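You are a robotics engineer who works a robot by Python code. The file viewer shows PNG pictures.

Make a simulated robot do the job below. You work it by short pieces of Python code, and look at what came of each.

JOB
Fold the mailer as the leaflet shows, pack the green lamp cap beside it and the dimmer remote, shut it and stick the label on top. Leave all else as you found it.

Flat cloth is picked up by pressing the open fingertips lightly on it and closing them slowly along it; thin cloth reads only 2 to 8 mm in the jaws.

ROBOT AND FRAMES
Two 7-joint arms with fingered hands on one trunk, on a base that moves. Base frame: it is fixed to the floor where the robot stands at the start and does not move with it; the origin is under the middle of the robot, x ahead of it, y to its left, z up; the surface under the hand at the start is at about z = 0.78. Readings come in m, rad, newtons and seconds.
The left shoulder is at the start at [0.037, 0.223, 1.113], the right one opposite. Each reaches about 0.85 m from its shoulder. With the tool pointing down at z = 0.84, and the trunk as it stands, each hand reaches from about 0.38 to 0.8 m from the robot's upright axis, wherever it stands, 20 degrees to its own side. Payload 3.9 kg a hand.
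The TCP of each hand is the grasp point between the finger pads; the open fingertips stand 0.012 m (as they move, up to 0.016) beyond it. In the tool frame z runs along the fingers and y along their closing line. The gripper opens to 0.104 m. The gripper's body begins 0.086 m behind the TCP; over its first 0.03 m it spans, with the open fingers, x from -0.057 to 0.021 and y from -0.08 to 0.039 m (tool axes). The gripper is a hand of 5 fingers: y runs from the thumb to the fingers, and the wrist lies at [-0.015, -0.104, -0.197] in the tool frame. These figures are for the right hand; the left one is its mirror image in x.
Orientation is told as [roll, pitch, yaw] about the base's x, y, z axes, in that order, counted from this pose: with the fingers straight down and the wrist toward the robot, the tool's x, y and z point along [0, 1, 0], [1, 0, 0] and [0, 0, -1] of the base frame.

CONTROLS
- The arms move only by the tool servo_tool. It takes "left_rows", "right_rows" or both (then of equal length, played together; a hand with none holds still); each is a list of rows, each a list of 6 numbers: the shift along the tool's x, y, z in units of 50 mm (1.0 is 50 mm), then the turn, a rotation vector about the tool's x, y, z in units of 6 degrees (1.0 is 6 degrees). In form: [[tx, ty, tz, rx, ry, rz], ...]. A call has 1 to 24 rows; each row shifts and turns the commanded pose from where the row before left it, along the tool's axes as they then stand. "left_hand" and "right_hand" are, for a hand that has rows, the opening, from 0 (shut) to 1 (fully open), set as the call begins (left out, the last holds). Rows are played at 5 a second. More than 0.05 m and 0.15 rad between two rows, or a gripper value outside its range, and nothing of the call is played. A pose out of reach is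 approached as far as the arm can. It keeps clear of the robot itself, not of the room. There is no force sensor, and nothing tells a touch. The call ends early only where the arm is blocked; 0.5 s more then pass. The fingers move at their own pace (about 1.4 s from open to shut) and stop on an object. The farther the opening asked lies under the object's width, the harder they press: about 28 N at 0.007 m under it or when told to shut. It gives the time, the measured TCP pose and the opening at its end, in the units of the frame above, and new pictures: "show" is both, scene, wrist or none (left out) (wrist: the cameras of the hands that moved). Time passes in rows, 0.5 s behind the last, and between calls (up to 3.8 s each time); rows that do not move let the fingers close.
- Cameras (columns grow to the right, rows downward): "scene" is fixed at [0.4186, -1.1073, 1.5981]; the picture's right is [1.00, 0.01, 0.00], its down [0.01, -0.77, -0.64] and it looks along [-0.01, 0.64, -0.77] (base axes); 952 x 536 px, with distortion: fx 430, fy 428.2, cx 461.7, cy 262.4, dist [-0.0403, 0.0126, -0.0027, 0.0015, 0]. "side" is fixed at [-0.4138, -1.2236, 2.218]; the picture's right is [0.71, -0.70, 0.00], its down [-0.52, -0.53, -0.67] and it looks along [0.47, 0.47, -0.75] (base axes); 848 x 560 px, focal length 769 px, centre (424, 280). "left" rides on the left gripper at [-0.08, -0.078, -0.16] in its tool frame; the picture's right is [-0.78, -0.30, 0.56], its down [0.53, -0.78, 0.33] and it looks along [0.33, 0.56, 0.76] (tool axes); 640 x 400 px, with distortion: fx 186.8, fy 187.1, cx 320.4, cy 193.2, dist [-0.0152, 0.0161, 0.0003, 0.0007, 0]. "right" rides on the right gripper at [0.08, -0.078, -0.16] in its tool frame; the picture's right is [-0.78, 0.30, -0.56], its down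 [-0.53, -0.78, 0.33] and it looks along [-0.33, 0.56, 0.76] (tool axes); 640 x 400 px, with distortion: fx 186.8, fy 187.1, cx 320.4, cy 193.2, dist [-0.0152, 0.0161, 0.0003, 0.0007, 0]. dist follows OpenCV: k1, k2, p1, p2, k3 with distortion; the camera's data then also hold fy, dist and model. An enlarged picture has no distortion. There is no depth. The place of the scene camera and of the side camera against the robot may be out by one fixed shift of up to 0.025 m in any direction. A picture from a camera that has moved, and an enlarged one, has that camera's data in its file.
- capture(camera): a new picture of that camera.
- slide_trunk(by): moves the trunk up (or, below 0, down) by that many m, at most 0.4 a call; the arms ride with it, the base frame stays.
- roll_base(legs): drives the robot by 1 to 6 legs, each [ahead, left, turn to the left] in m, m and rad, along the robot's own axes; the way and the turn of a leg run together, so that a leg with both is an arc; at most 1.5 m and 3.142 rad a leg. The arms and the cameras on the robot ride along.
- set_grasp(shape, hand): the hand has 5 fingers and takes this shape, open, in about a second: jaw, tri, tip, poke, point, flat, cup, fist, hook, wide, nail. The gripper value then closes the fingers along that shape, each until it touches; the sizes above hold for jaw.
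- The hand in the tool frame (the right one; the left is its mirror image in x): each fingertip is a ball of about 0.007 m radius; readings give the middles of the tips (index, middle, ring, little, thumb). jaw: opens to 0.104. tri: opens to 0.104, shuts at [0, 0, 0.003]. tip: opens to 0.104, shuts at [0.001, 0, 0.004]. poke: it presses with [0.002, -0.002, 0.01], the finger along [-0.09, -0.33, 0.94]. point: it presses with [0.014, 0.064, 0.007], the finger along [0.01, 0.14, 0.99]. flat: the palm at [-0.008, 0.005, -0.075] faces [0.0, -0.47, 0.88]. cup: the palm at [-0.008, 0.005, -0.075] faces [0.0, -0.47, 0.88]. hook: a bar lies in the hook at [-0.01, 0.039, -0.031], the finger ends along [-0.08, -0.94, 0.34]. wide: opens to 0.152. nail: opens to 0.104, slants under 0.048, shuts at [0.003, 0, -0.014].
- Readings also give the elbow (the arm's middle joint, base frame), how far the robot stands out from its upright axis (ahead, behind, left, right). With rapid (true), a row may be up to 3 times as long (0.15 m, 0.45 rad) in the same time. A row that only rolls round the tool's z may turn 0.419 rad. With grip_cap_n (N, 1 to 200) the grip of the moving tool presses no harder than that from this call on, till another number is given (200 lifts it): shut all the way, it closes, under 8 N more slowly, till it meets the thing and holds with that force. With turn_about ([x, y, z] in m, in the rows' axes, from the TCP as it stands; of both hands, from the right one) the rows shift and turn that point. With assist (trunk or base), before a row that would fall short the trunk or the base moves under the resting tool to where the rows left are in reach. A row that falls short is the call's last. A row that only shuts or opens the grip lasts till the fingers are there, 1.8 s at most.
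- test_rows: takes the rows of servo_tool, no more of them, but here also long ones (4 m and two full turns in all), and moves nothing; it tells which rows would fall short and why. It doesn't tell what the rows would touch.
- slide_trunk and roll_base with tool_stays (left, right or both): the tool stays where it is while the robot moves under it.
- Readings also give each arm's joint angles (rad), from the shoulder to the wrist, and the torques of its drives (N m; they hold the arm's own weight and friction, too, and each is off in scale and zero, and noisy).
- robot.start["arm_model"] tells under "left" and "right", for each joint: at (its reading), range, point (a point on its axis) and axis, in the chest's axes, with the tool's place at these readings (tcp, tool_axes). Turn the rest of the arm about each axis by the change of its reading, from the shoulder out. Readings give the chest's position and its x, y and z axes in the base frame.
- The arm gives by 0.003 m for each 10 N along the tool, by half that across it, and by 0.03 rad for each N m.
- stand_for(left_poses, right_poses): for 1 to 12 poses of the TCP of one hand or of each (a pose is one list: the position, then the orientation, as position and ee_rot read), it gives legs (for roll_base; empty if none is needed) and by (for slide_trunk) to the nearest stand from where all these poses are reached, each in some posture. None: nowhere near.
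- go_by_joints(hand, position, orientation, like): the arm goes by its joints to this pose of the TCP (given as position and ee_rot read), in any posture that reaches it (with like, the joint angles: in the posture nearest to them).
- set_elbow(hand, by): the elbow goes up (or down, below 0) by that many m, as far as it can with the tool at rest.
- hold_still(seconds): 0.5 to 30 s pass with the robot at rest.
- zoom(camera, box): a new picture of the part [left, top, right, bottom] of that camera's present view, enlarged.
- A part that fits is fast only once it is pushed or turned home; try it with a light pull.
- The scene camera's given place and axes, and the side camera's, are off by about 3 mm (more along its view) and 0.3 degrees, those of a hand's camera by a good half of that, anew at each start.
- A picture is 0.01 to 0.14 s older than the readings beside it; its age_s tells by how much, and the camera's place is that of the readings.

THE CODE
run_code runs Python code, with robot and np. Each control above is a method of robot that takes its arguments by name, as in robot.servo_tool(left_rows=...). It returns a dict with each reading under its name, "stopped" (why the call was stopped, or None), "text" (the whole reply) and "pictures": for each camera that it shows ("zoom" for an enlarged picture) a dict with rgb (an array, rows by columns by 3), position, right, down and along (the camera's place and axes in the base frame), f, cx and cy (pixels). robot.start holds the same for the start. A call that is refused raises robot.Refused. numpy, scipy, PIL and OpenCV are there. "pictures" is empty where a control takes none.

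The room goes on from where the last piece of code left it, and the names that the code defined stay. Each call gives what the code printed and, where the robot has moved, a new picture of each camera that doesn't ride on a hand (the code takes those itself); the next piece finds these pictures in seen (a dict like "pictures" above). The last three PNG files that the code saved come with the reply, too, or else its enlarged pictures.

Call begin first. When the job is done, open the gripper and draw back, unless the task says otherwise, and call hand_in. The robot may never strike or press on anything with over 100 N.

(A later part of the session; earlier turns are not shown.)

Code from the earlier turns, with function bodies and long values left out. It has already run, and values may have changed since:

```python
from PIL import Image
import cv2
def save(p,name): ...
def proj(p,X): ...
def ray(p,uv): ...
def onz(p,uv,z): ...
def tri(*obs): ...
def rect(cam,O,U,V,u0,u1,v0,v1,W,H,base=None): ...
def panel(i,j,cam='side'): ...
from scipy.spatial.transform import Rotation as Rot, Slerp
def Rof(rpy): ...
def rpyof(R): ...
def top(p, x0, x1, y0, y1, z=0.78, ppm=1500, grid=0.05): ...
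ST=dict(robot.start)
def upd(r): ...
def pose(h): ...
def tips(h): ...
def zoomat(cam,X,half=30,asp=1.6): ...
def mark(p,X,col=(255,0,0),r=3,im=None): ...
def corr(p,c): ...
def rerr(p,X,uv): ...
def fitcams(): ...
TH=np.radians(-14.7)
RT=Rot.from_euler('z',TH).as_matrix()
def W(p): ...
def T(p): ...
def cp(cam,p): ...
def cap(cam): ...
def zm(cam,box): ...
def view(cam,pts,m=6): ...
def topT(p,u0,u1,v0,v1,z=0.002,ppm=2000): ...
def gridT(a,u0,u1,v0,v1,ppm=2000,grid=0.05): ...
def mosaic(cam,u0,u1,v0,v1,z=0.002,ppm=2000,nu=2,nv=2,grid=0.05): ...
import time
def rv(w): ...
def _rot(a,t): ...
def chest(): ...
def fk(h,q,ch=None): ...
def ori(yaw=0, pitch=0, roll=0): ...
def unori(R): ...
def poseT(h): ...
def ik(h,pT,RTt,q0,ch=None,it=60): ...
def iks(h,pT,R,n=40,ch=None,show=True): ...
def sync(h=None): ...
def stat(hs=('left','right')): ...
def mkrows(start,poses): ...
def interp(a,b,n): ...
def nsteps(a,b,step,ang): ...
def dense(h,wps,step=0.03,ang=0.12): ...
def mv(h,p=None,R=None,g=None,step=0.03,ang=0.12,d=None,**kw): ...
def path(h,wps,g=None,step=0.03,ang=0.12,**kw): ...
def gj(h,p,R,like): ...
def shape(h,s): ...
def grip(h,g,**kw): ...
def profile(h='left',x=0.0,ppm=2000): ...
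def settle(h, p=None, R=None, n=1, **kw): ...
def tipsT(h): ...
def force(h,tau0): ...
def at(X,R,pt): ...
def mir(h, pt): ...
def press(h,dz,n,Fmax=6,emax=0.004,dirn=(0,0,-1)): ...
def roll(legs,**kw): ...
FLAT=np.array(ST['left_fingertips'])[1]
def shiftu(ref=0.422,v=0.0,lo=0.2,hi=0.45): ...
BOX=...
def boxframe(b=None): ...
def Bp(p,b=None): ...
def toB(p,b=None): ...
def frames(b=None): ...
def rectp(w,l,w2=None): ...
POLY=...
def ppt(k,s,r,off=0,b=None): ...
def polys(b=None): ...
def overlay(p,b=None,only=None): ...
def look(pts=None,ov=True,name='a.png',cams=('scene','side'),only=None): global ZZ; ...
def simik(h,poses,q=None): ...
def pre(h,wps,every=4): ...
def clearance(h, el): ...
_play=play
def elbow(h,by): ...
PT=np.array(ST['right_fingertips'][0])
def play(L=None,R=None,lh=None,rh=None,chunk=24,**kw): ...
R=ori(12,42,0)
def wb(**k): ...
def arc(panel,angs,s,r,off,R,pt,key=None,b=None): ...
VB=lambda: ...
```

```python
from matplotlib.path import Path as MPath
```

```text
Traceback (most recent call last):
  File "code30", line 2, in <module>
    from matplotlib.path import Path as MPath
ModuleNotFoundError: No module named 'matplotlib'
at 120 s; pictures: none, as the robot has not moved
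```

```python
from scipy.ndimage import map_coordinates
from scipy.optimize import minimize
SLOTS=[[(s*0.1243,0.0865+t*0.0278),(s*0.1287,0.0865+t*0.0278),(s*0.1287,0.0865+t*0.0635),(s*0.1243,0.0865+t*0.0635)] for s in(1,-1) for t in(1,-1)]
def _samples():
    out={}
    for k in frames():
        P=np.array(POLY.get(k,POLY.get(k[0])),float);E=[]
        for i in range(len(P)):
            a,b=P[i],P[(i+1)%len(P)]
            hinge=(abs(a[1])<1e-9 and abs(b[1])<1e-9)
            w=1.0
            if hinge or k=='base' or k[0]=='s': w=0.0
            if k in('F','B','lid') and abs(a[0]-b[0])<1e-9: w=0.3
            if k in('B','lid','oL','oR') and abs(a[1]-b[1])<1e-9 and not hinge: w=0.3
            if w: E.append((a,b,w))
        if k=='base':
            for sl in SLOTS:
                sl=np.array(sl);E+=[(sl[i],sl[(i+1)%4],2.0) for i in range(4)]
        L=[]
        for a,b,w in E:
            n=max(1,int(np.linalg.norm(b-a)/0.005));t=(b-a)/np.linalg.norm(b-a)
            L+=[np.r_[a+(b-a)*(j+.5)/n,t,w] for j in range(n)]
        if L: out[k]=np.array(L)
    return out
SAMP=_samples()
def edgepts(b):
    Fr=frames(b);X=[];Tn=[];w=[];ks=[]
    for k,s in SAMP.items():
        o,a,d,n=Fr[k];X.append(o+s[:,:1]*a+s[:,1:2]*d);Tn.append(s[:,2:3]*a+s[:,3:4]*d);w.append(s[:,4]);ks+=[k]*len(s)
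    return np.vstack(X),np.vstack(Tn),np.concatenate(w),np.array(ks)
def visible(X,ks,c,b):
    vis=np.ones(len(X),bool)
    for k,(o,a,d,n) in frames(b).items():
        P=np.array(POLY.get(k,POLY.get(k[0])),np.float32)
        D=c-X;den=D@n;t=((o-X)@n)/np.where(abs(den)<1e-9,1e-9,den);Y=X+t[:,None]*D-o
        s,r=Y@a,Y@d;ins=np.ones(len(X),bool);sg=np.sign(cv2.contourArea(P,oriented=True))
        for i in range(len(P)):
            p,q=P[i],P[(i+1)%len(P)];ins&=sg*((q[0]-p[0])*(r-p[1])-(q[1]-p[1])*(s-p[0]))>0
        vis&=~(ins&(t*np.linalg.norm(D,axis=1)>0.004)&(t<1)&(ks!=k))
    return vis
def grads(p,sig):
    im=p['rgb'].astype(np.float32);g=np.log(im.mean(2)+15);g=cv2.GaussianBlur(g,(0,0),sig)
    sat=(im[...,0]-im[...,2])/(im.sum(2)+30);green=im[...,1]>im[...,0]+5
    card=((sat>0.08)&~green).astype(np.float32);near=cv2.blur(card,(9,9))>0.3
    return cv2.Sobel(g,cv2.CV_32F,1,0)/8*sig*near,cv2.Sobel(g,cv2.CV_32F,0,1)/8*sig*near
def escore(b,pics,G,only=None):
    X,Tn,w,ks=edgepts(b);tot=0
    if only is not None: m=np.isin(ks,only);X,Tn,w,ks=X[m],Tn[m],w[m],ks[m]
    for p,(gx,gy) in zip(pics,G):
        vis=visible(X,ks,T(p['position']),b)&((W(X)-p['position'])@p['along']>0.03)
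        uv=proj(p,W(X));t=proj(p,W(X+0.001*Tn))-uv;t/=np.linalg.norm(t,axis=1,keepdims=True)+1e-9
        a=map_coordinates(gx,uv.T[::-1],order=1);c=map_coordinates(gy,uv.T[::-1],order=1)
        s=np.abs(-a*t[:,1]+c*t[:,0])-0.5*np.abs(a*t[:,0]+c*t[:,1])
        tot+=(w*vis*(np.tanh(np.maximum(s,0)/0.06)-0.15)).sum()
    return tot
SC=dict(u=0.003,v=0.003,z=0.003,yaw=1.0,tilt=1.5,roll=1.5)
def desc(k):
    return {'F':['F','eFL','eFR'],'B':['B','eBL','eBR','lid','tuck','dL','dR'],'lid':['lid','tuck','dL','dR'],'oL':['oL','iL'],'oR':['oR','iR'],'sL':['iL'],'sR':['iR']}.get(k,[k])
def fit(keys,pics=None,scan=None,sigs=(4,1.5)):
    pics=pics or list(ZZ.values())
    for sig in sigs:
        G=[grads(p,sig) for p in pics]
        if scan and sig==sigs[0]:
            for k,wd in scan.items():
                xs=BOX[k]+np.linspace(-wd,wd,41);s=[escore(wb(**{k:x}),pics,G,None if k in SC else desc(k)) for x in xs];BOX[k]=float(xs[np.argmax(s)])
        x0=np.array([BOX[k] for k in keys],float);sc=np.array([SC.get(k,3.0) for k in keys])*sig/3
        f=lambda x:-escore(wb(**dict(zip(keys,x0+x*sc))),pics,G)
        r=minimize(f,np.zeros(len(keys)),method='Nelder-Mead',options=dict(initial_simplex=np.vstack([np.zeros(len(keys)),np.eye(len(keys))]),maxfev=70*len(keys),xatol=0.03,fatol=0.05))
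        BOX.update({k:float(v) for k,v in zip(keys,x0+r.x*sc)})
    print('fit',{k:round(BOX[k],4 if k in('u','v','z') else 1) for k in keys},round(-r.fun))
def show(name='a.png',ov=True,only=None):
    ims=[np.array(overlay(z,only=only)) if ov else z['rgb'] for z in ZZ.values()];H=max(i.shape[0] for i in ims)
    Image.fromarray(np.hstack([np.pad(i,((0,H-i.shape[0]),(0,0),(0,0))) for i in ims])).save(name)
t=time.time();BOX.update(yaw=2,u=-0.048,F=108);fit(['u','v','yaw','F'],scan={'F':10});print(time.time()-t)
path('right',arc('F',np.arange(105,54,-10),-0.05,0.072,-0.009,R,PT),step=0.01)
look();BOX['F']=85;fit(['u','v','yaw','F'],scan={'F':30});show()
```

```text
fit {'u': -0.0463, 'v': -0.0016, 'yaw': 1.2, 'F': 109.9} 628
4.332965850830078
fit {'u': -0.046, 'v': -0.002, 'yaw': 1.2, 'F': 68.0} 904
at 123 s; pictures: scene, side, a.png
```

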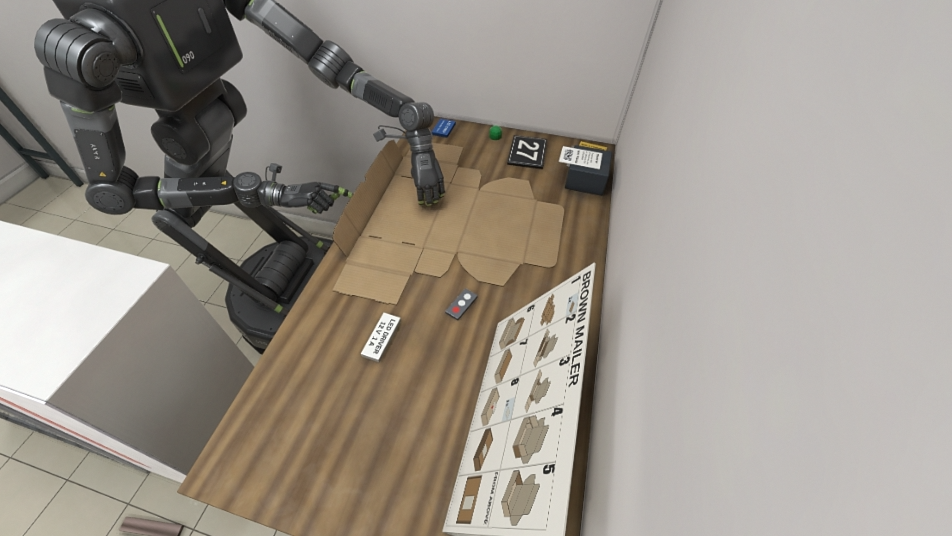

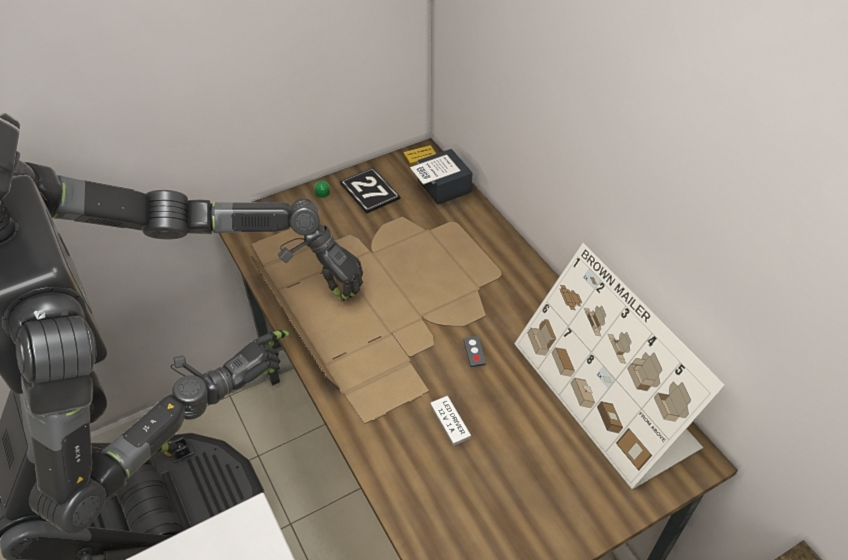

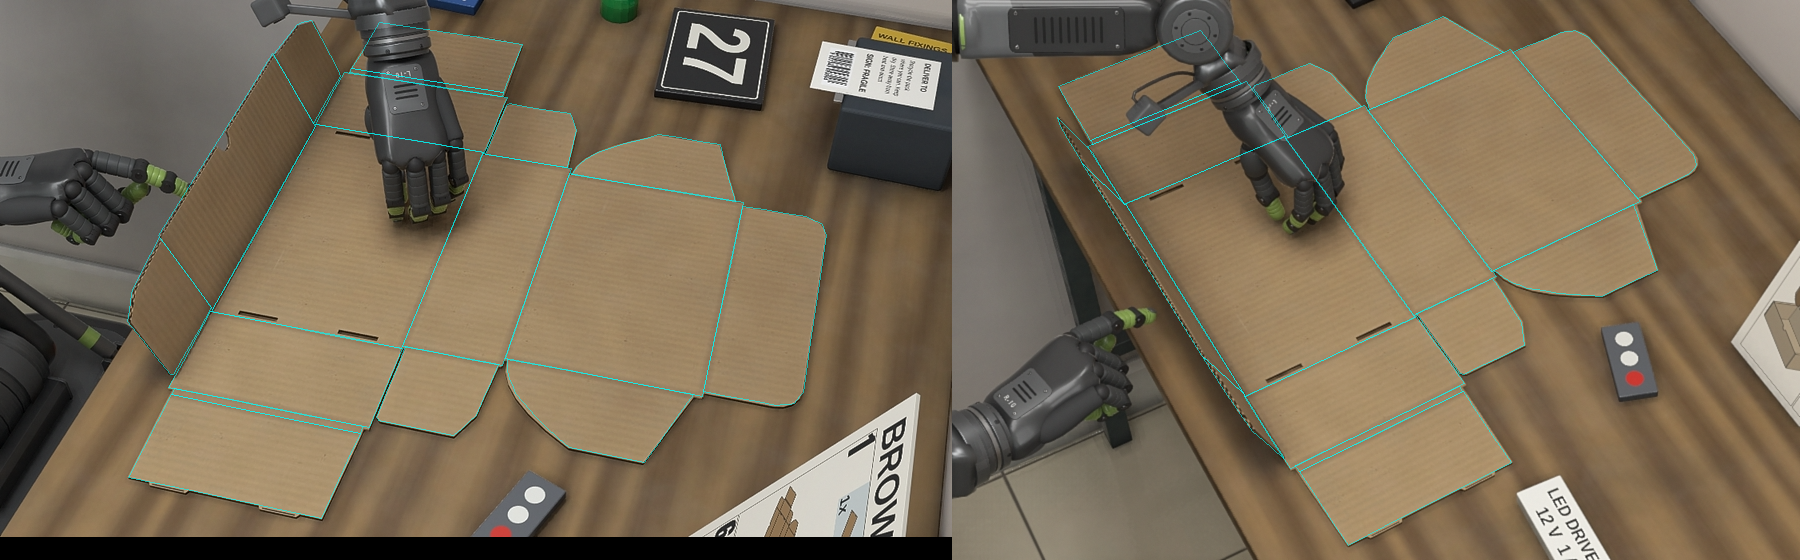

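```python
path('right',arc('F',np.arange(60,136,7.5),-0.02,0.068,-0.009,R,PT),step=0.01);stat()
look();BOX['F']=132;fit(['u','v','yaw','F'],scan={'F':10});show('b.png')
path('right',arc('F',np.arange(125,69,-10),-0.02,0.068,-0.009,R,PT),step=0.01)
look();BOX['F']=88;fit(['u','v','yaw','F'],scan={'F':20});show()
```

```text
l p[-0.0106  0.0273  0.0124] o[-60.2  -4.4   0.1] w0.0060 el[-0.32  0.21  0.27] q[ 0.9   0.01 -0.68  0.66  0.93 -1.02 -0.81] err[ 0.9 -3.2  3.3] 0.6deg
r p[-0.1325 -0.0475  0.0172] o[11.9 42.5  0.2] w0.0001 el[-0.58 -0.28  0.14] q[-0.03  0.21 -0.64  1.62 -1.2  -0.44  1.42] err[ 1.5 -0.7  2.1] 0.5deg
fit {'u': -0.042, 'v': -0.002, 'yaw': 2.1, 'F': 129.4} 839
fit {'u': -0.0419, 'v': -0.0024, 'yaw': 2.1, 'F': 83.5} 886
at 129 s; pictures: scene, side, b.png, a.png
```

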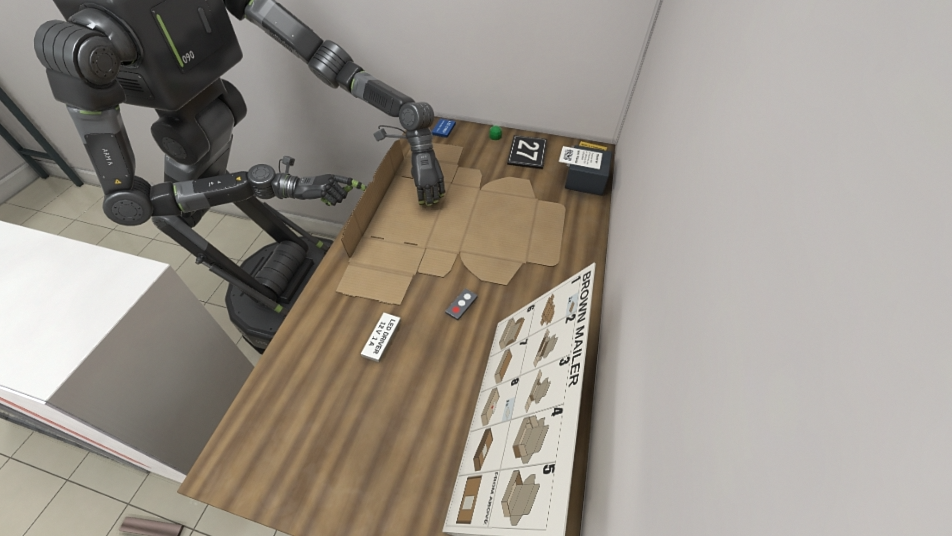

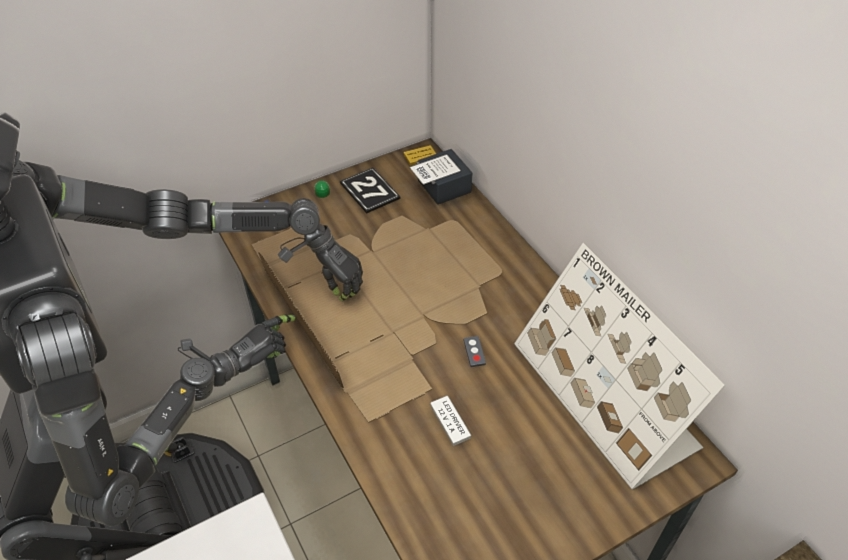

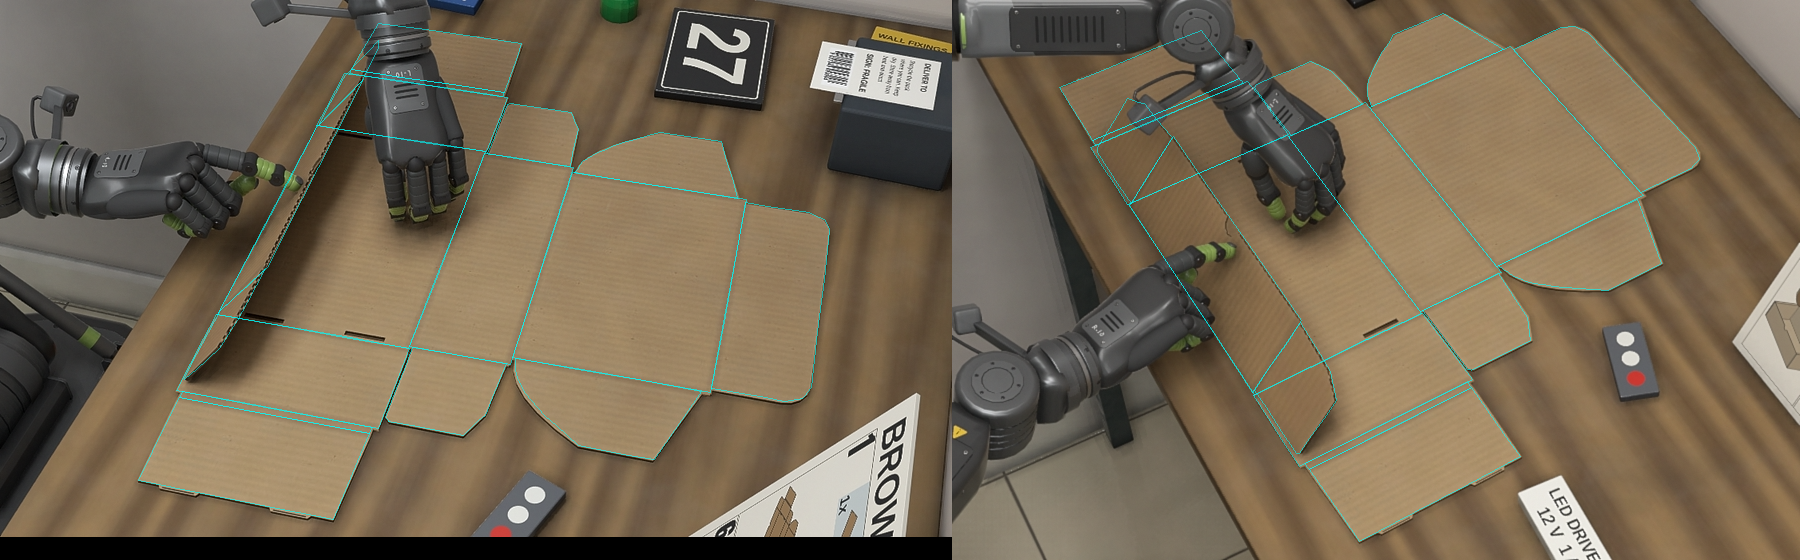

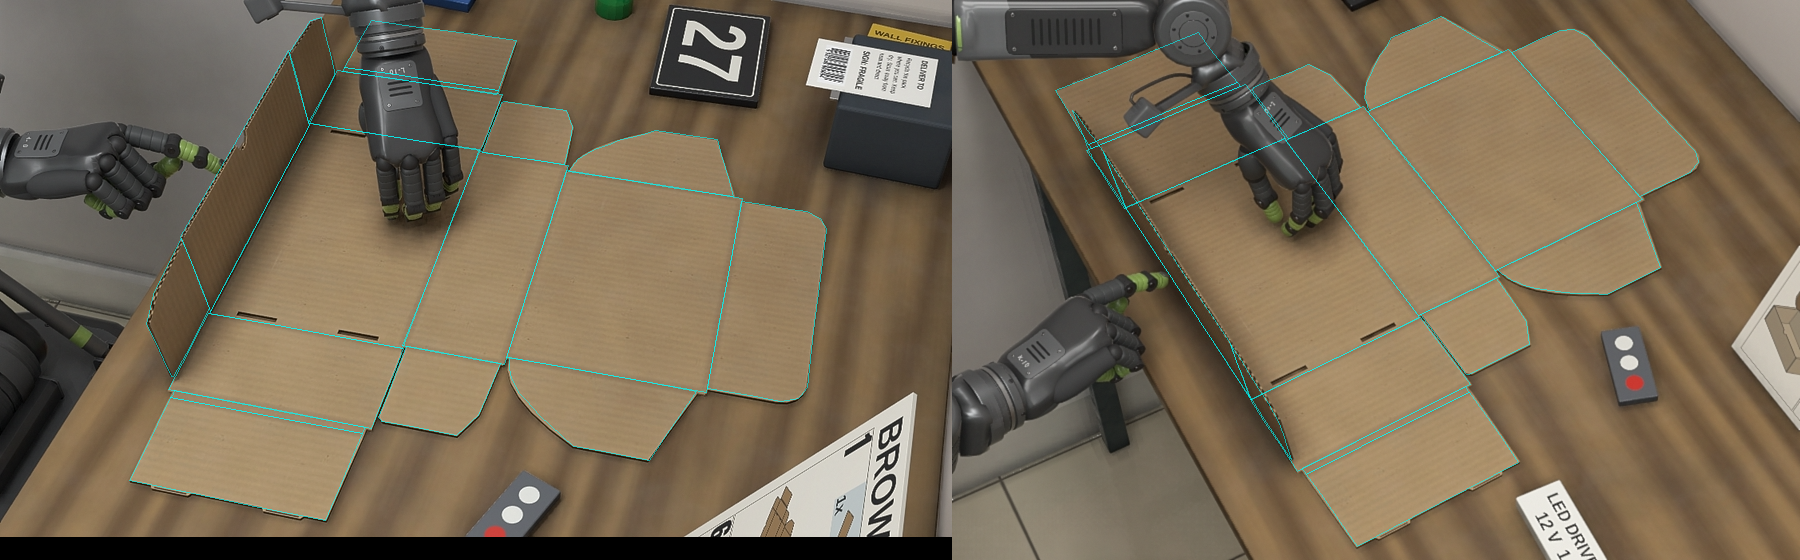

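```python
path('right',arc('F',np.linspace(80,142,9),-0.01,0.068,-0.009,R,PT),step=0.01);stat()
look();BOX['F']=139;fit(['u','v','yaw','F'],scan={'F':6})
path('right',arc('F',np.arange(130,69,-10),-0.01,0.068,-0.009,R,PT),step=0.01)
mv('right',d=[-0.02,-0.03,0.06])
mv('left',d=[0,0,0.02],step=0.01);mv('left',d=[0,0.03,0.16])
look();BOX['F']=90;fit(['u','v','yaw','F'],scan={'F':10});show()
```

```text
l p[-0.0115  0.0292  0.0143] o[-60.1  -4.5   0.2] w0.0058 el[-0.32  0.22  0.27] q[ 0.9   0.02 -0.68  0.67  0.92 -1.02 -0.8 ] err[ 0.  -1.3  5.2] 0.5deg
r p[-0.1249 -0.0392  0.0108] o[12.2 42.5 -0.1] w0.0001 el[-0.56 -0.29  0.15] q[ 0.04  0.22 -0.71  1.56 -1.22 -0.48  1.49] err[-1.4 -1.6  1.2] 0.6deg
fit {'u': -0.0409, 'v': -0.0023, 'yaw': 2.4, 'F': 136.4} 809
fit {'u': -0.0408, 'v': -0.0026, 'yaw': 2.3, 'F': 91.6} 997
at 139 s; pictures: scene, side, a.png
```

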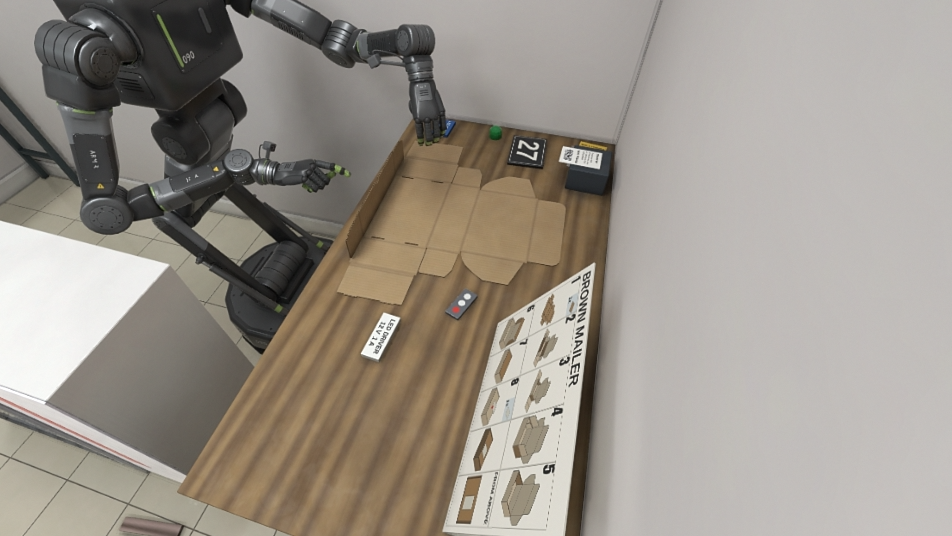

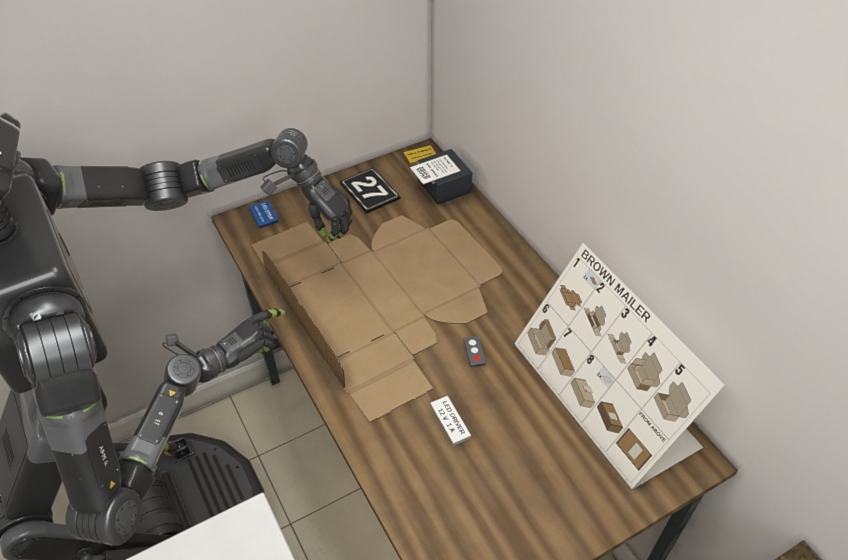

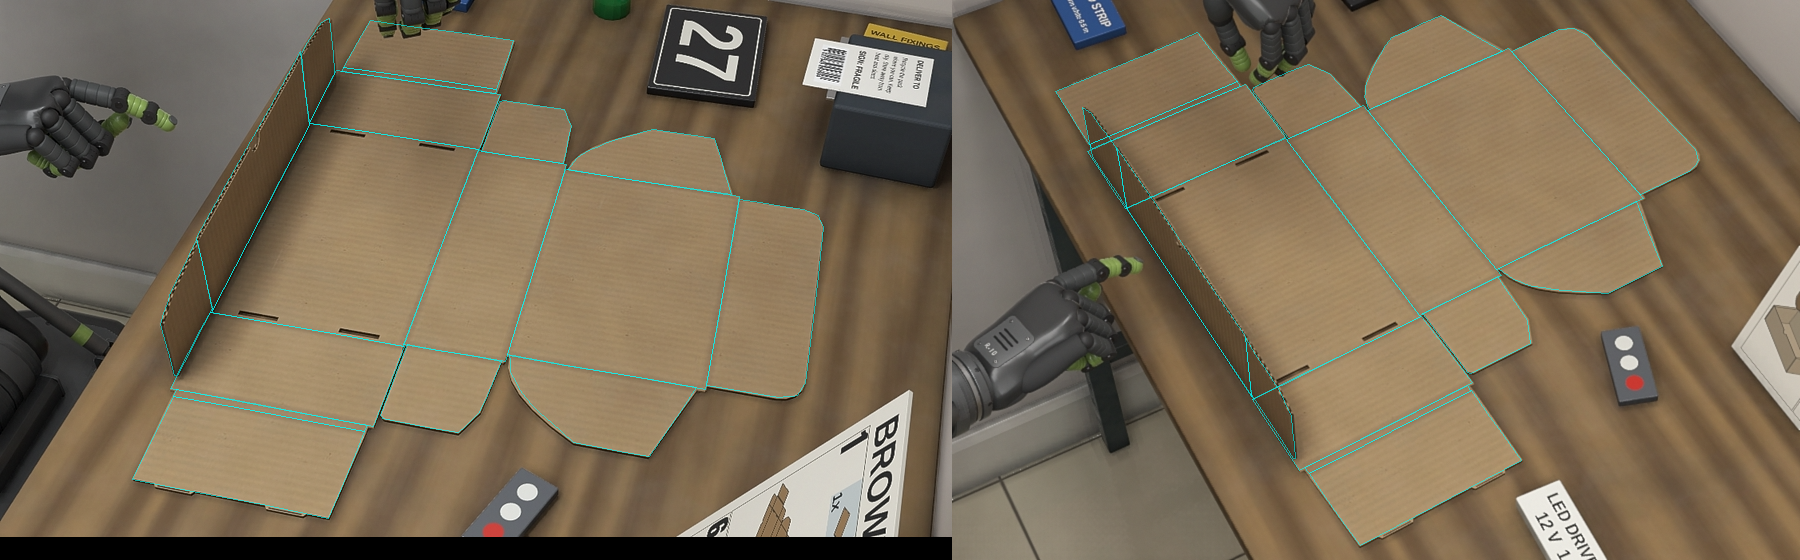

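```python
def _chain(name,pts,rs):
    out=[];pts=np.array(pts,float)
    for i in range(len(pts)-1):
        n=max(1,int(np.linalg.norm(pts[i+1]-pts[i])/0.007))
        for j in range(n): out.append((name,pts[i]+(pts[i+1]-pts[i])*j/n,rs[i]+(rs[i+1]-rs[i])*j/n))
    out.append((name+'_tip',pts[-1],rs[-1]));return out
HJ={ # thumb CMC,MCP,IP,tip ; index PIP,DIP,tip ; middle PIP,DIP,tip  (y,z)
('jaw',1):[(-.030,-.092),(-.043,-.051),(-.055,-.018),(-.059,.002),(.041,-.035),(.050,-.011),(.058,.003),(.0635,-.042),(.0665,-.014),(.059,.0035)],
('jaw',.4):[(-.029,-.092),(-.038,-.05),(-.036,-.0165),(-.027,.002),(.0355,-.0345),(.031,-.0095),(.027,.004),(.0525,-.035),(.0425,-.0075),(.028,.004)],
('jaw',0):[(-.027,-.092),(-.027,-.049),(-.014,-.016),(-.0075,.003),(.0175,-.034),(.010,-.010),(.006,.004),(.033,-.030),(.0175,-.005),(.005,.004)],
('wide',1):[(-.032,-.092),(-.045,-.052),(-.068,-.027),(-.083,-.015),(.064,-.052),(.075,-.029),(.082,-.014),(.078,-.058),(.086,-.032),(.083,-.014)],
('point',0):[(-.025,-.092),(-.018,-.056),(.009,-.033),(.0325,-.027),(.041,-.036),(.052,-.012),(.062,.002),(.030,-.032),(.002,-.03),(-.007,-.054)],
('poke',0):[(-.03,-.092),(-.0435,-.05),(-.021,-.026),(0,-.039),(.014,-.0335),(.0075,-.01),(.003,.004),(.036,-.031),(.006,-.028),(-.005,-.043)],
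('flat',0):[(-.028,-.095),(0,-.072),(.035,-.056),(.0566,-.0467),(.064,-.053),(.083,-.036),(.096,-.025),(.07,-.052),(.092,-.033),(.106,-.021)]}
def handmodel(h,sh,g=0):
    if sh in('jaw','tip'):
        A=[np.array(HJ['jaw',k]) for k in(0,.4,1)]
        J=A[0]+(A[1]-A[0])*g/.4 if g<=.4 else A[1]+(A[2]-A[1])*(g-.4)/.6
        if sh=='tip': J[7:]=[(.033,-.031),(.004,-.03),(-.004,-.047)]
    else: J=np.array(HJ[sh,1 if sh=='wide' else 0])
    tx={'point':[-.002,-.012,-.018,-.019],'poke':[0,-.004,-.01,-.012],'flat':[-.008,-.025,-.036,-.041]}.get(sh,[0,0,0,0])
    ix={'point':-.0135,'poke':-.002,'flat':-.012,'tip':-.002}.get(sh,-.006)
    S_=_chain('thumb',[(x,*j) for x,j in zip(tx,J[:4])],[.015,.012,.0095,.0075])
    S_+=_chain('index',[(-.008,.029,-.08),((ix-.008)/2,*J[4]),(ix,*J[5]),(ix,*J[6])],[.011,.009,.008,.007])
    fl=sh=='flat'
    S_+=_chain('middle',[(.011,.033,-.083)]+[(.011,*j) for j in J[7:]],[.011,.009,.008,.007])
    S_+=_chain('ring',[(.029,.03,-.084)]+[(.032 if fl else .028,j[0]-(.008 if fl else .002),j[1]-.004) for j in J[7:]],[.011,.009,.008,.007])
    S_+=_chain('little',[(.046,.022,-.088)]+[(.054 if fl else .043,j[0]-(.028 if fl else .004),j[1]-.016) for j in J[7:]],[.011,.009,.008,.007])
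    for x in(-.003,.019,.04): S_+=_chain('palm',[(x,.018,-.088),(x*.8+.003,-.045,-.124)],[.016,.02])
    S_+=_chain('wrist',[(.015,-.062,-.143),(.015,-.104,-.197)],[.036,.05])
    S_+=_chain('cam',[(-.08,-.082,-.166),(-.02,-.1,-.19)],[.022,.01])
    return np.array([s[0] for s in S_]),mir(h,np.array([s[1] for s in S_])),np.array([s[2] for s in S_])
def polydist(X,k,fr):
    o,a,d,n=fr;P=np.array(POLY.get(k,POLY.get(k[0])),float);Y=X-o;q=np.stack([Y@a,Y@d],1);h=Y@n
    ins=np.ones(len(X),bool);best=np.full(len(X),9.);sg=np.sign(cv2.contourArea(P.astype(np.float32),oriented=True))
    for i in range(len(P)):
        p,e=P[i],P[(i+1)%len(P)]-P[i];w=q-p;ins&=sg*(e[0]*w[:,1]-e[1]*w[:,0])>0
        t=np.clip(w@e/(e@e),0,1);best=np.minimum(best,np.linalg.norm(w-t[:,None]*e,axis=1))
    return np.hypot(np.where(ins,0,best),h+0.0008)-0.0008
OBJ={'remote':(.15,.215,-.32,-.228,.013),'driver':(.01,.065,-.47,-.342,.02),'strip':(-.095,-.033,.35,.44,.02),'plate':(.17,.29,.26,.42,.015),'cap':(.09,.136,.377,.423,.055),'disp':(.33,.49,.195,.32,.095),'leaflet':(.275,.5,-.75,-.295,.27),'table':(-.188,.5,-.8,.47,0.0),'wallL':(-1,1,.47,.6,2),'wallB':(.5,.6,-1,1,2)}
def clear(h,pose_,sh,g=0,b=None,thr=0.012):
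    nm,P,r=handmodel(h,sh,g);X=pose_[0]+P@pose_[1].T;out=[]
    for k,fr in frames(b).items():
        d=polydist(X,k,fr)-r;i=np.argmin(d)
        if d[i]<thr: out.append((d[i],k,nm[i]))
    for k,(u0,u1,v0,v1,z1) in OBJ.items():
        d=np.linalg.norm(np.maximum(0,np.maximum(np.array([u0,v0,-0.04])-X,X-np.array([u1,v1,z1]))),axis=1)-r;i=np.argmin(d)
        if d[i]<thr: out.append((d[i],k,nm[i]))
    return ' '.join('%s/%s:%.0f'%(k,n,d*1000) for d,k,n in sorted(out))
def chestat(u,v,hd,z=0.463):
    Rz=Rot.from_euler('z',hd,degrees=True).as_matrix();return W(np.array([u,v,z])+Rz@[-0.03,0,0]),RT@Rz
print(ST['stands out'],T(ST['chest position']))
ch=chestat(-0.43,-0.07,25)
def best(h,p,R,ch=None,q0=None):
    o=iks(h,p,R,n=16,ch=ch,show=False);o=[x for x in o if abs(x[0][4])<1.9 and x[0][1]<1.5]
    if not o: print(h,'none');return
    for q,pts,m in sorted(o,key=lambda x:-x[2])[:2]: print(h,q.round(2),'el',pts[3].round(2),'m%.2f'%m)
best('left',Bp([-0.0865,0.04,0.05]),ori(2,0,0),ch);best('left',Bp([-0.07,0.04,0.18]),ori(2,-5,0),ch)
best('left',Bp([0,0,0.01]),ori(-45,10,0),ch)
FR=mir('right',FLAT)
best('right',*at(Bp([0.24,-0.07,0.025]),ori(92,30,0),FR),ch)
best('right',*at(Bp([0.1,-0.02,0.07]),ori(115,30,0),PT),ch)
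best('right',*at(Bp([0.04,-0.02,0.06]),ori(115,30,0),PT),ch)
```

```text
[0.655, 0.325, 0.343, 0.421] [-0.6255 -0.0052  0.4662]
left [ 0.86  0.37 -1.64  2.03  0.21 -1.41  1.33] el [-0.34  0.33  0.26] m0.48
left [ 0.22  0.2  -0.99  2.03 -0.08 -1.46  0.64] el [-0.46  0.22  0.15] m0.48
left [ 0.78  0.2  -1.13  2.14  0.42 -1.85  0.96] el [-0.32  0.28  0.24] m0.16
left [ 0.4  -0.07 -0.8   2.14  0.01 -1.96  0.44] el [-0.37  0.16  0.17] m0.05
left [ 0.57  0.25 -1.14  1.55  0.78 -0.79 -0.23] el [-0.38  0.27  0.2 ] m0.65
left [ 0.14 -0.2  -0.4   1.55  0.48 -1.2  -0.87] el [-0.43  0.1   0.15] m0.20
right none
right [ 1.03  0.67 -1.63  0.74 -0.3   1.28  1.06] el [-0.04 -0.34  0.33] m0.71
right [ 0.89  0.65 -1.23  0.74 -0.64  1.34  1.17] el [-0.06 -0.34  0.3 ] m0.66
right [ 0.95  0.82 -1.6   1.11 -0.35  1.07  1.07] el [-0.06 -0.39  0.33] m0.94
right [ 0.5   0.65 -0.63  1.11 -1.1   1.34  1.4 ] el [-0.12 -0.38  0.24] m0.67
at 139 s; pictures: none, as the robot has not moved
```

```python
def rob(): return np.r_[T(list(ST['robot x, y, heading'][:2])+[0])[:2],np.degrees(ST['robot x, y, heading'][2]-TH)]
def goto(u,v,hd,**kw):
    a=rob();c,s=np.cos(np.radians(a[2])),np.sin(np.radians(a[2]));d=np.array([u,v])-a[:2]
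    legs=[[float(c*d[0]+s*d[1]),float(-s*d[0]+c*d[1]),0.0]]
    if np.linalg.norm(d)<0.004: legs=[]
    if abs(hd-a[2])>0.7: legs.append([0,0,float(np.radians(hd-a[2]))])
    roll(legs,**kw)
mv('right',[-0.17,-0.25,0.2],ori(15,20,0),chunk=6)
mv('left',[-0.22,0.0,0.24],ori(-25,5,0),g=0.5,chunk=6);stat()
goto(-0.42,-0.08,25);stat();print(ST['stands out'])
```

```text
tuck right [-0.63 -0.35  0.16] -> [-0.63 -0.35  0.16]
tuck right [-0.63 -0.35  0.16] -> [-0.63 -0.35  0.16]
tuck right [-0.63 -0.35  0.16] -> [-0.63 -0.35  0.16]
r p[-0.2222 -0.0717  0.0827] o[11.8 41.9  0.1] w0.0958 el[-0.63 -0.35  0.16] q[-0.22  0.42 -0.72  2.06 -1.03 -0.65  1.23] err[ 0.  -0.6  1.3] 0.2deg
Traceback (most recent call last):
  File "code35", line 9, in <module>
    mv('right',[-0.17,-0.25,0.2],ori(15,20,0),chunk=6)
    ~~^^^^^^^^^^^^^^^^^^^^^^^^^^^^^^^^^^^^^^^^^^^^^^^^
  File "code13", line 45, in mv
    return play(L=ps,lh=g,**kw) if h=='left' else play(R=ps,rh=g,**kw)
                                                  ~~~~^^^^^^^^^^^^^^^^
  File "code27", line 16, in play
    if tries>3 or (el[2]<0.12 and el[0]>-0.3): stat([k]);raise RuntimeError('elbow near obstacle: '+k)
                                                         ^^^^^^^^^^^^^^^^^^^^^^^^^^^^^^^^^^^^^^^^^^^^^
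RuntimeError: elbow near obstacle: right
at 141 s; pictures: scene, side
```

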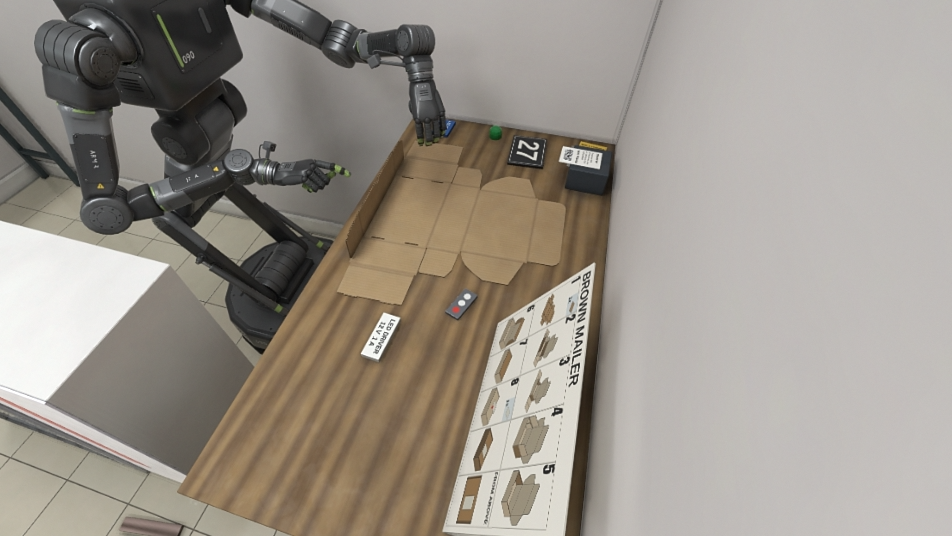

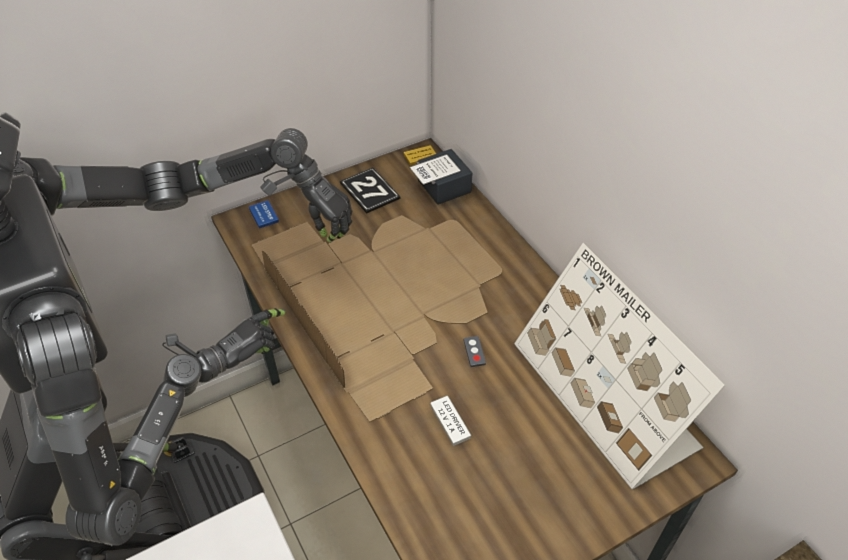

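```python
mv('left',[-0.1,0.12,0.26],ori(-25,5,0),g=0.5,chunk=6)
mv('right',[-0.17,-0.08,0.15],chunk=3);stat(['right'])
mv('right',[-0.02,-0.15,0.2],ori(15,30,0),chunk=4);stat()
elbow('right',0.12)
```

```text
tuck right [-0.59 -0.36  0.17] -> [-0.61 -0.33  0.16]
r p[-0.1715 -0.0795  0.1514] o[12.1 42.   0.1] w0.0958 el[-0.58 -0.34  0.16] q[-0.06  0.39 -0.63  2.17 -0.61 -0.74  0.86] err[-1.5  0.5  1.4] 0.1deg
tuck right [-0.55 -0.36  0.16] -> [-0.59 -0.29  0.14]
l p[-0.1006  0.1195  0.2595] o[-25.2   5.2   0.1] w0.0507 el[-0.37  0.35  0.25] q[ 0.74  0.43 -0.5   1.96  0.65 -1.61  0.3 ] err[-0.6 -0.5 -0.5] 0.3deg
r p[-0.0224 -0.1518  0.1993] o[15.  29.7  0.1] w0.0958 el[-0.44 -0.35  0.2 ] q[ 0.42  0.4  -0.39  1.86  0.26 -0.92  0.3 ] err[-2.4 -1.8 -0.7] 0.3deg
None
r p[-0.0216 -0.1524  0.1997] o[14.9 29.7  0.1] w0.0958 el[-0.39 -0.45  0.32] q[ 0.88  0.81 -1.13  1.86  0.15 -0.79  1.09] err[-1.6 -2.4 -0.3] 0.3deg
at 150 s; pictures: scene, side
```

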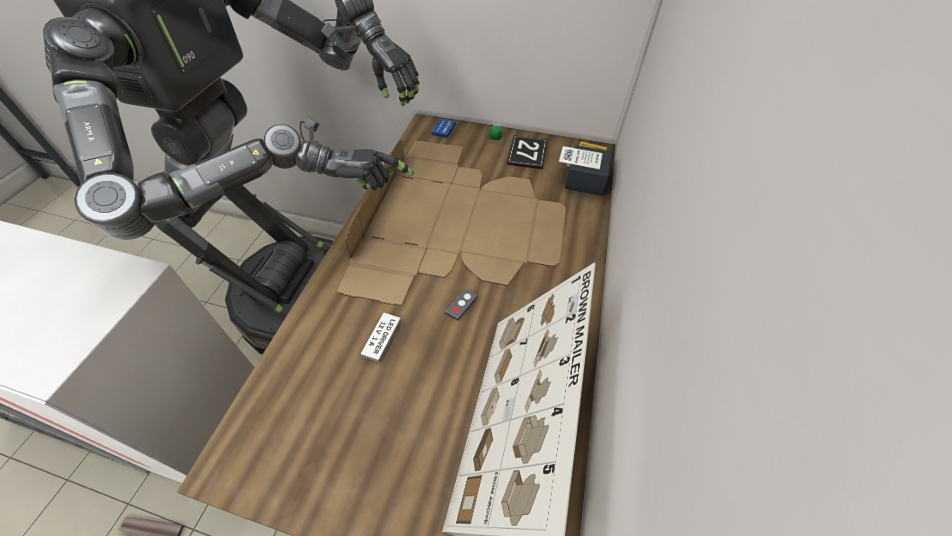

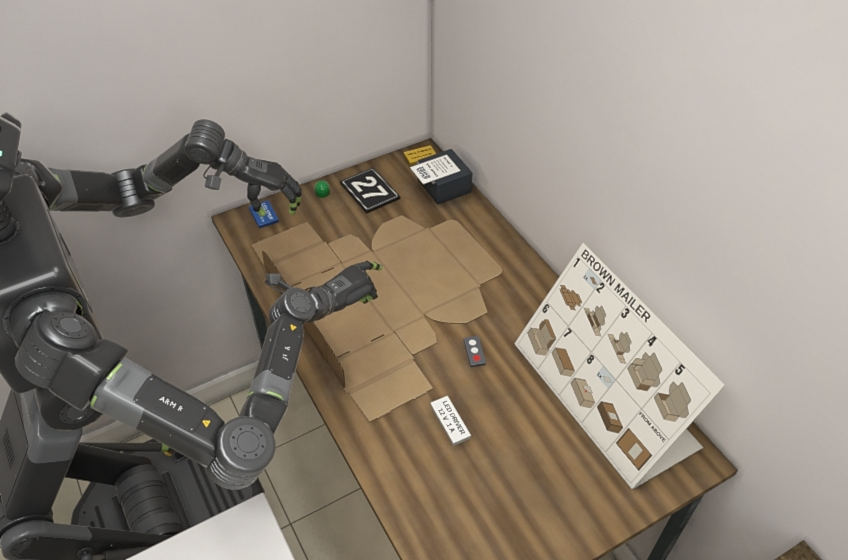

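```python
goto(-0.42,-0.08,25);stat();print(ST['stands out'])
best('right',*at(Bp([0.22,-0.07,0.025]),ori(85,30,0),FR))
best('right',*at(Bp([0.19,-0.07,0.025]),ori(85,30,0),FR))
best('left',Bp([-0.12,0.04,0.05]),ori(2,0,0));best('left',Bp([-0.11,0.04,0.18]),ori(2,0,0))
```

```text
None robot at [-0.4239 -0.0828] 24.9
l p[-0.0204  0.2348  0.259 ] o[-0.8  5.1 -0. ] w0.0507 el[-0.37  0.33  0.25] q[ 0.74  0.43 -0.5   1.96  0.65 -1.61  0.3 ] err[0. 0. 0.] 0.0deg
r p[0.1622 0.0216 0.1993] o[39.6 30.  -0. ] w0.0958 el[-0.05 -0.4   0.32] q[ 0.87  0.81 -1.13  1.86  0.15 -0.79  1.08] err[0. 0. 0.] 0.0deg
[0.634, 0.324, 0.423, 0.525]
right [ 0.62  0.58 -0.69  0.48 -0.81  1.17  1.11] el [-0.09 -0.35  0.25] m0.44
right [ 0.81  0.65 -1.54  0.48  0.01  1.1   0.92] el [-0.06 -0.36  0.28] m0.44
right [ 0.75  0.79 -1.5   0.77 -0.    0.94  0.89] el [-0.07 -0.4   0.29] m0.74
right [ 0.76  0.79 -1.53  0.77  0.03  0.94  0.88] el [-0.07 -0.4   0.29] m0.74
left [ 0.81  0.45 -1.68  2.16  0.13 -1.46  1.36] el [-0.36  0.33  0.25] m0.35
left [ 0.17  0.32 -1.04  2.16 -0.11 -1.46  0.7 ] el [-0.49  0.23  0.15] m0.35
left [ 0.48  0.19 -1.01  2.36  0.12 -1.93  0.75] el [-0.38  0.24  0.18] m0.08
left [ 0.29  0.05 -0.87  2.36 -0.06 -1.93  0.48] el [-0.41  0.17  0.15] m0.07
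at 153 s; pictures: scene, side
```

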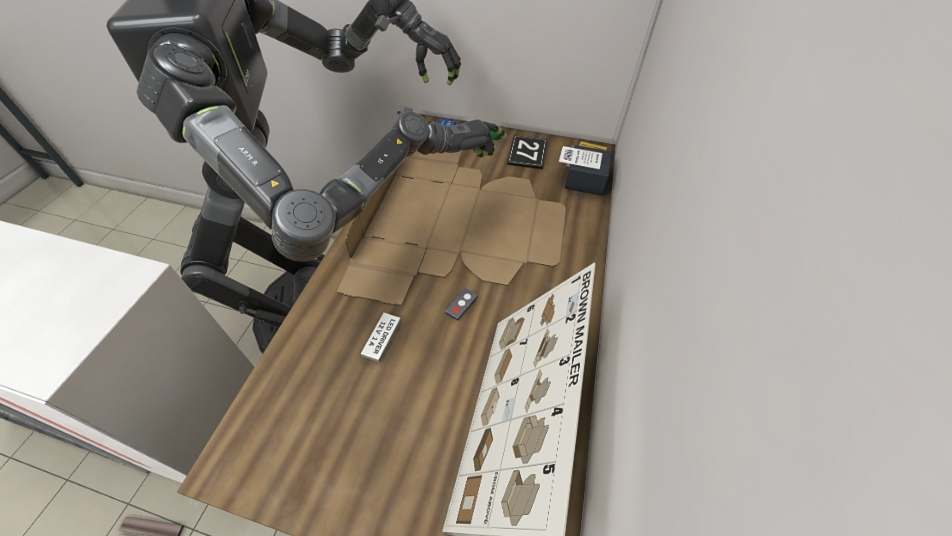

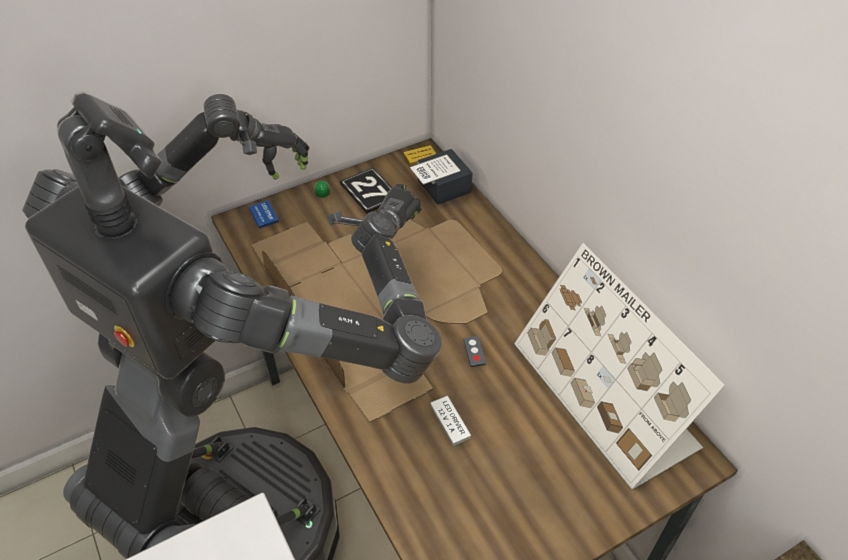

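```python
shape('right','flat');grip('right',1.0);FR=np.array(ST['right_fingertips'][1]);print(FR)
Rr=ori(85,28,0)
P1=at(Bp([0.215,-0.25,0.12]),Rr,FR);print(clear('right',P1,'flat',thr=0.05))
pre('right',[at(Bp([0.2,-0.2,0.2]),ori(60,28,0),FR),P1])
path('right',[at(Bp([0.2,-0.2,0.2]),ori(60,28,0),FR),P1],chunk=8);stat(['right'])
Rl=ori(BOX['yaw'],5,0)
G=ppt('F',0.0,0.055,-0.0008)
mv('left',G+[0,0,0.08],Rl,g=0.4,chunk=8);stat(['left'])
print(clear('left',(G,Rl),'jaw',0.4,thr=0.03))
mv('left',G,step=0.015);stat(['left'])
look(VB(),ov=False)
```

```text
[-0.0114  0.1059 -0.0194]
leaflet/little:45
0 [ 0.84  0.91 -1.13  1.9   0.17 -0.7   1.08] e0.000 el [-0.06 -0.43  0.33] wr [ 0.03 -0.14  0.31]
4 [ 0.7   1.27 -1.13  1.94  0.18 -0.26  1.09] e0.000 el [-0.12 -0.52  0.38] wr [ 0.03 -0.27  0.29]
8 [ 0.27  1.49 -0.87  1.8   0.26  0.24  0.96] e0.000 el [-0.16 -0.56  0.43] wr [ 0.03 -0.4   0.27]
12 [ 0.48  1.21 -0.95  1.04 -0.31  1.05  1.18] e0.000 el [-0.13 -0.52  0.36] wr [ 0.13 -0.49  0.2 ]
13 [ 0.63  1.04 -0.98  0.67 -0.44  1.34  1.12] e0.000 el [-0.1  -0.48  0.33] wr [ 0.16 -0.51  0.18]
r p[ 0.1656 -0.3262  0.0548] o[85.  28.3 -0.1] w0.0001 el[-0.1  -0.48  0.32] q[ 0.57  1.03 -0.85  0.7  -0.52  1.34  1.15] err[0.1 0.6 0. ] 0.3deg
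l p[-0.129  -0.0069  0.1361] o[ 2.5  5.  -0.3] w0.0401 el[-0.41  0.2   0.16] q[ 0.34  0.15 -1.1   2.23 -0.12 -1.7   0.74] err[-2.6 -0.8 -0.5] 0.3deg
F/little_tip:15
l p[-0.1274 -0.0073  0.0557] o[ 2.5  5.  -0.2] w0.0401 el[-0.45  0.21  0.15] q[ 0.26  0.23 -1.15  2.06 -0.2  -1.43  0.81] err[-1.  -1.2 -0.9] 0.3deg
at 164 s; pictures: scene, side, a.png
```

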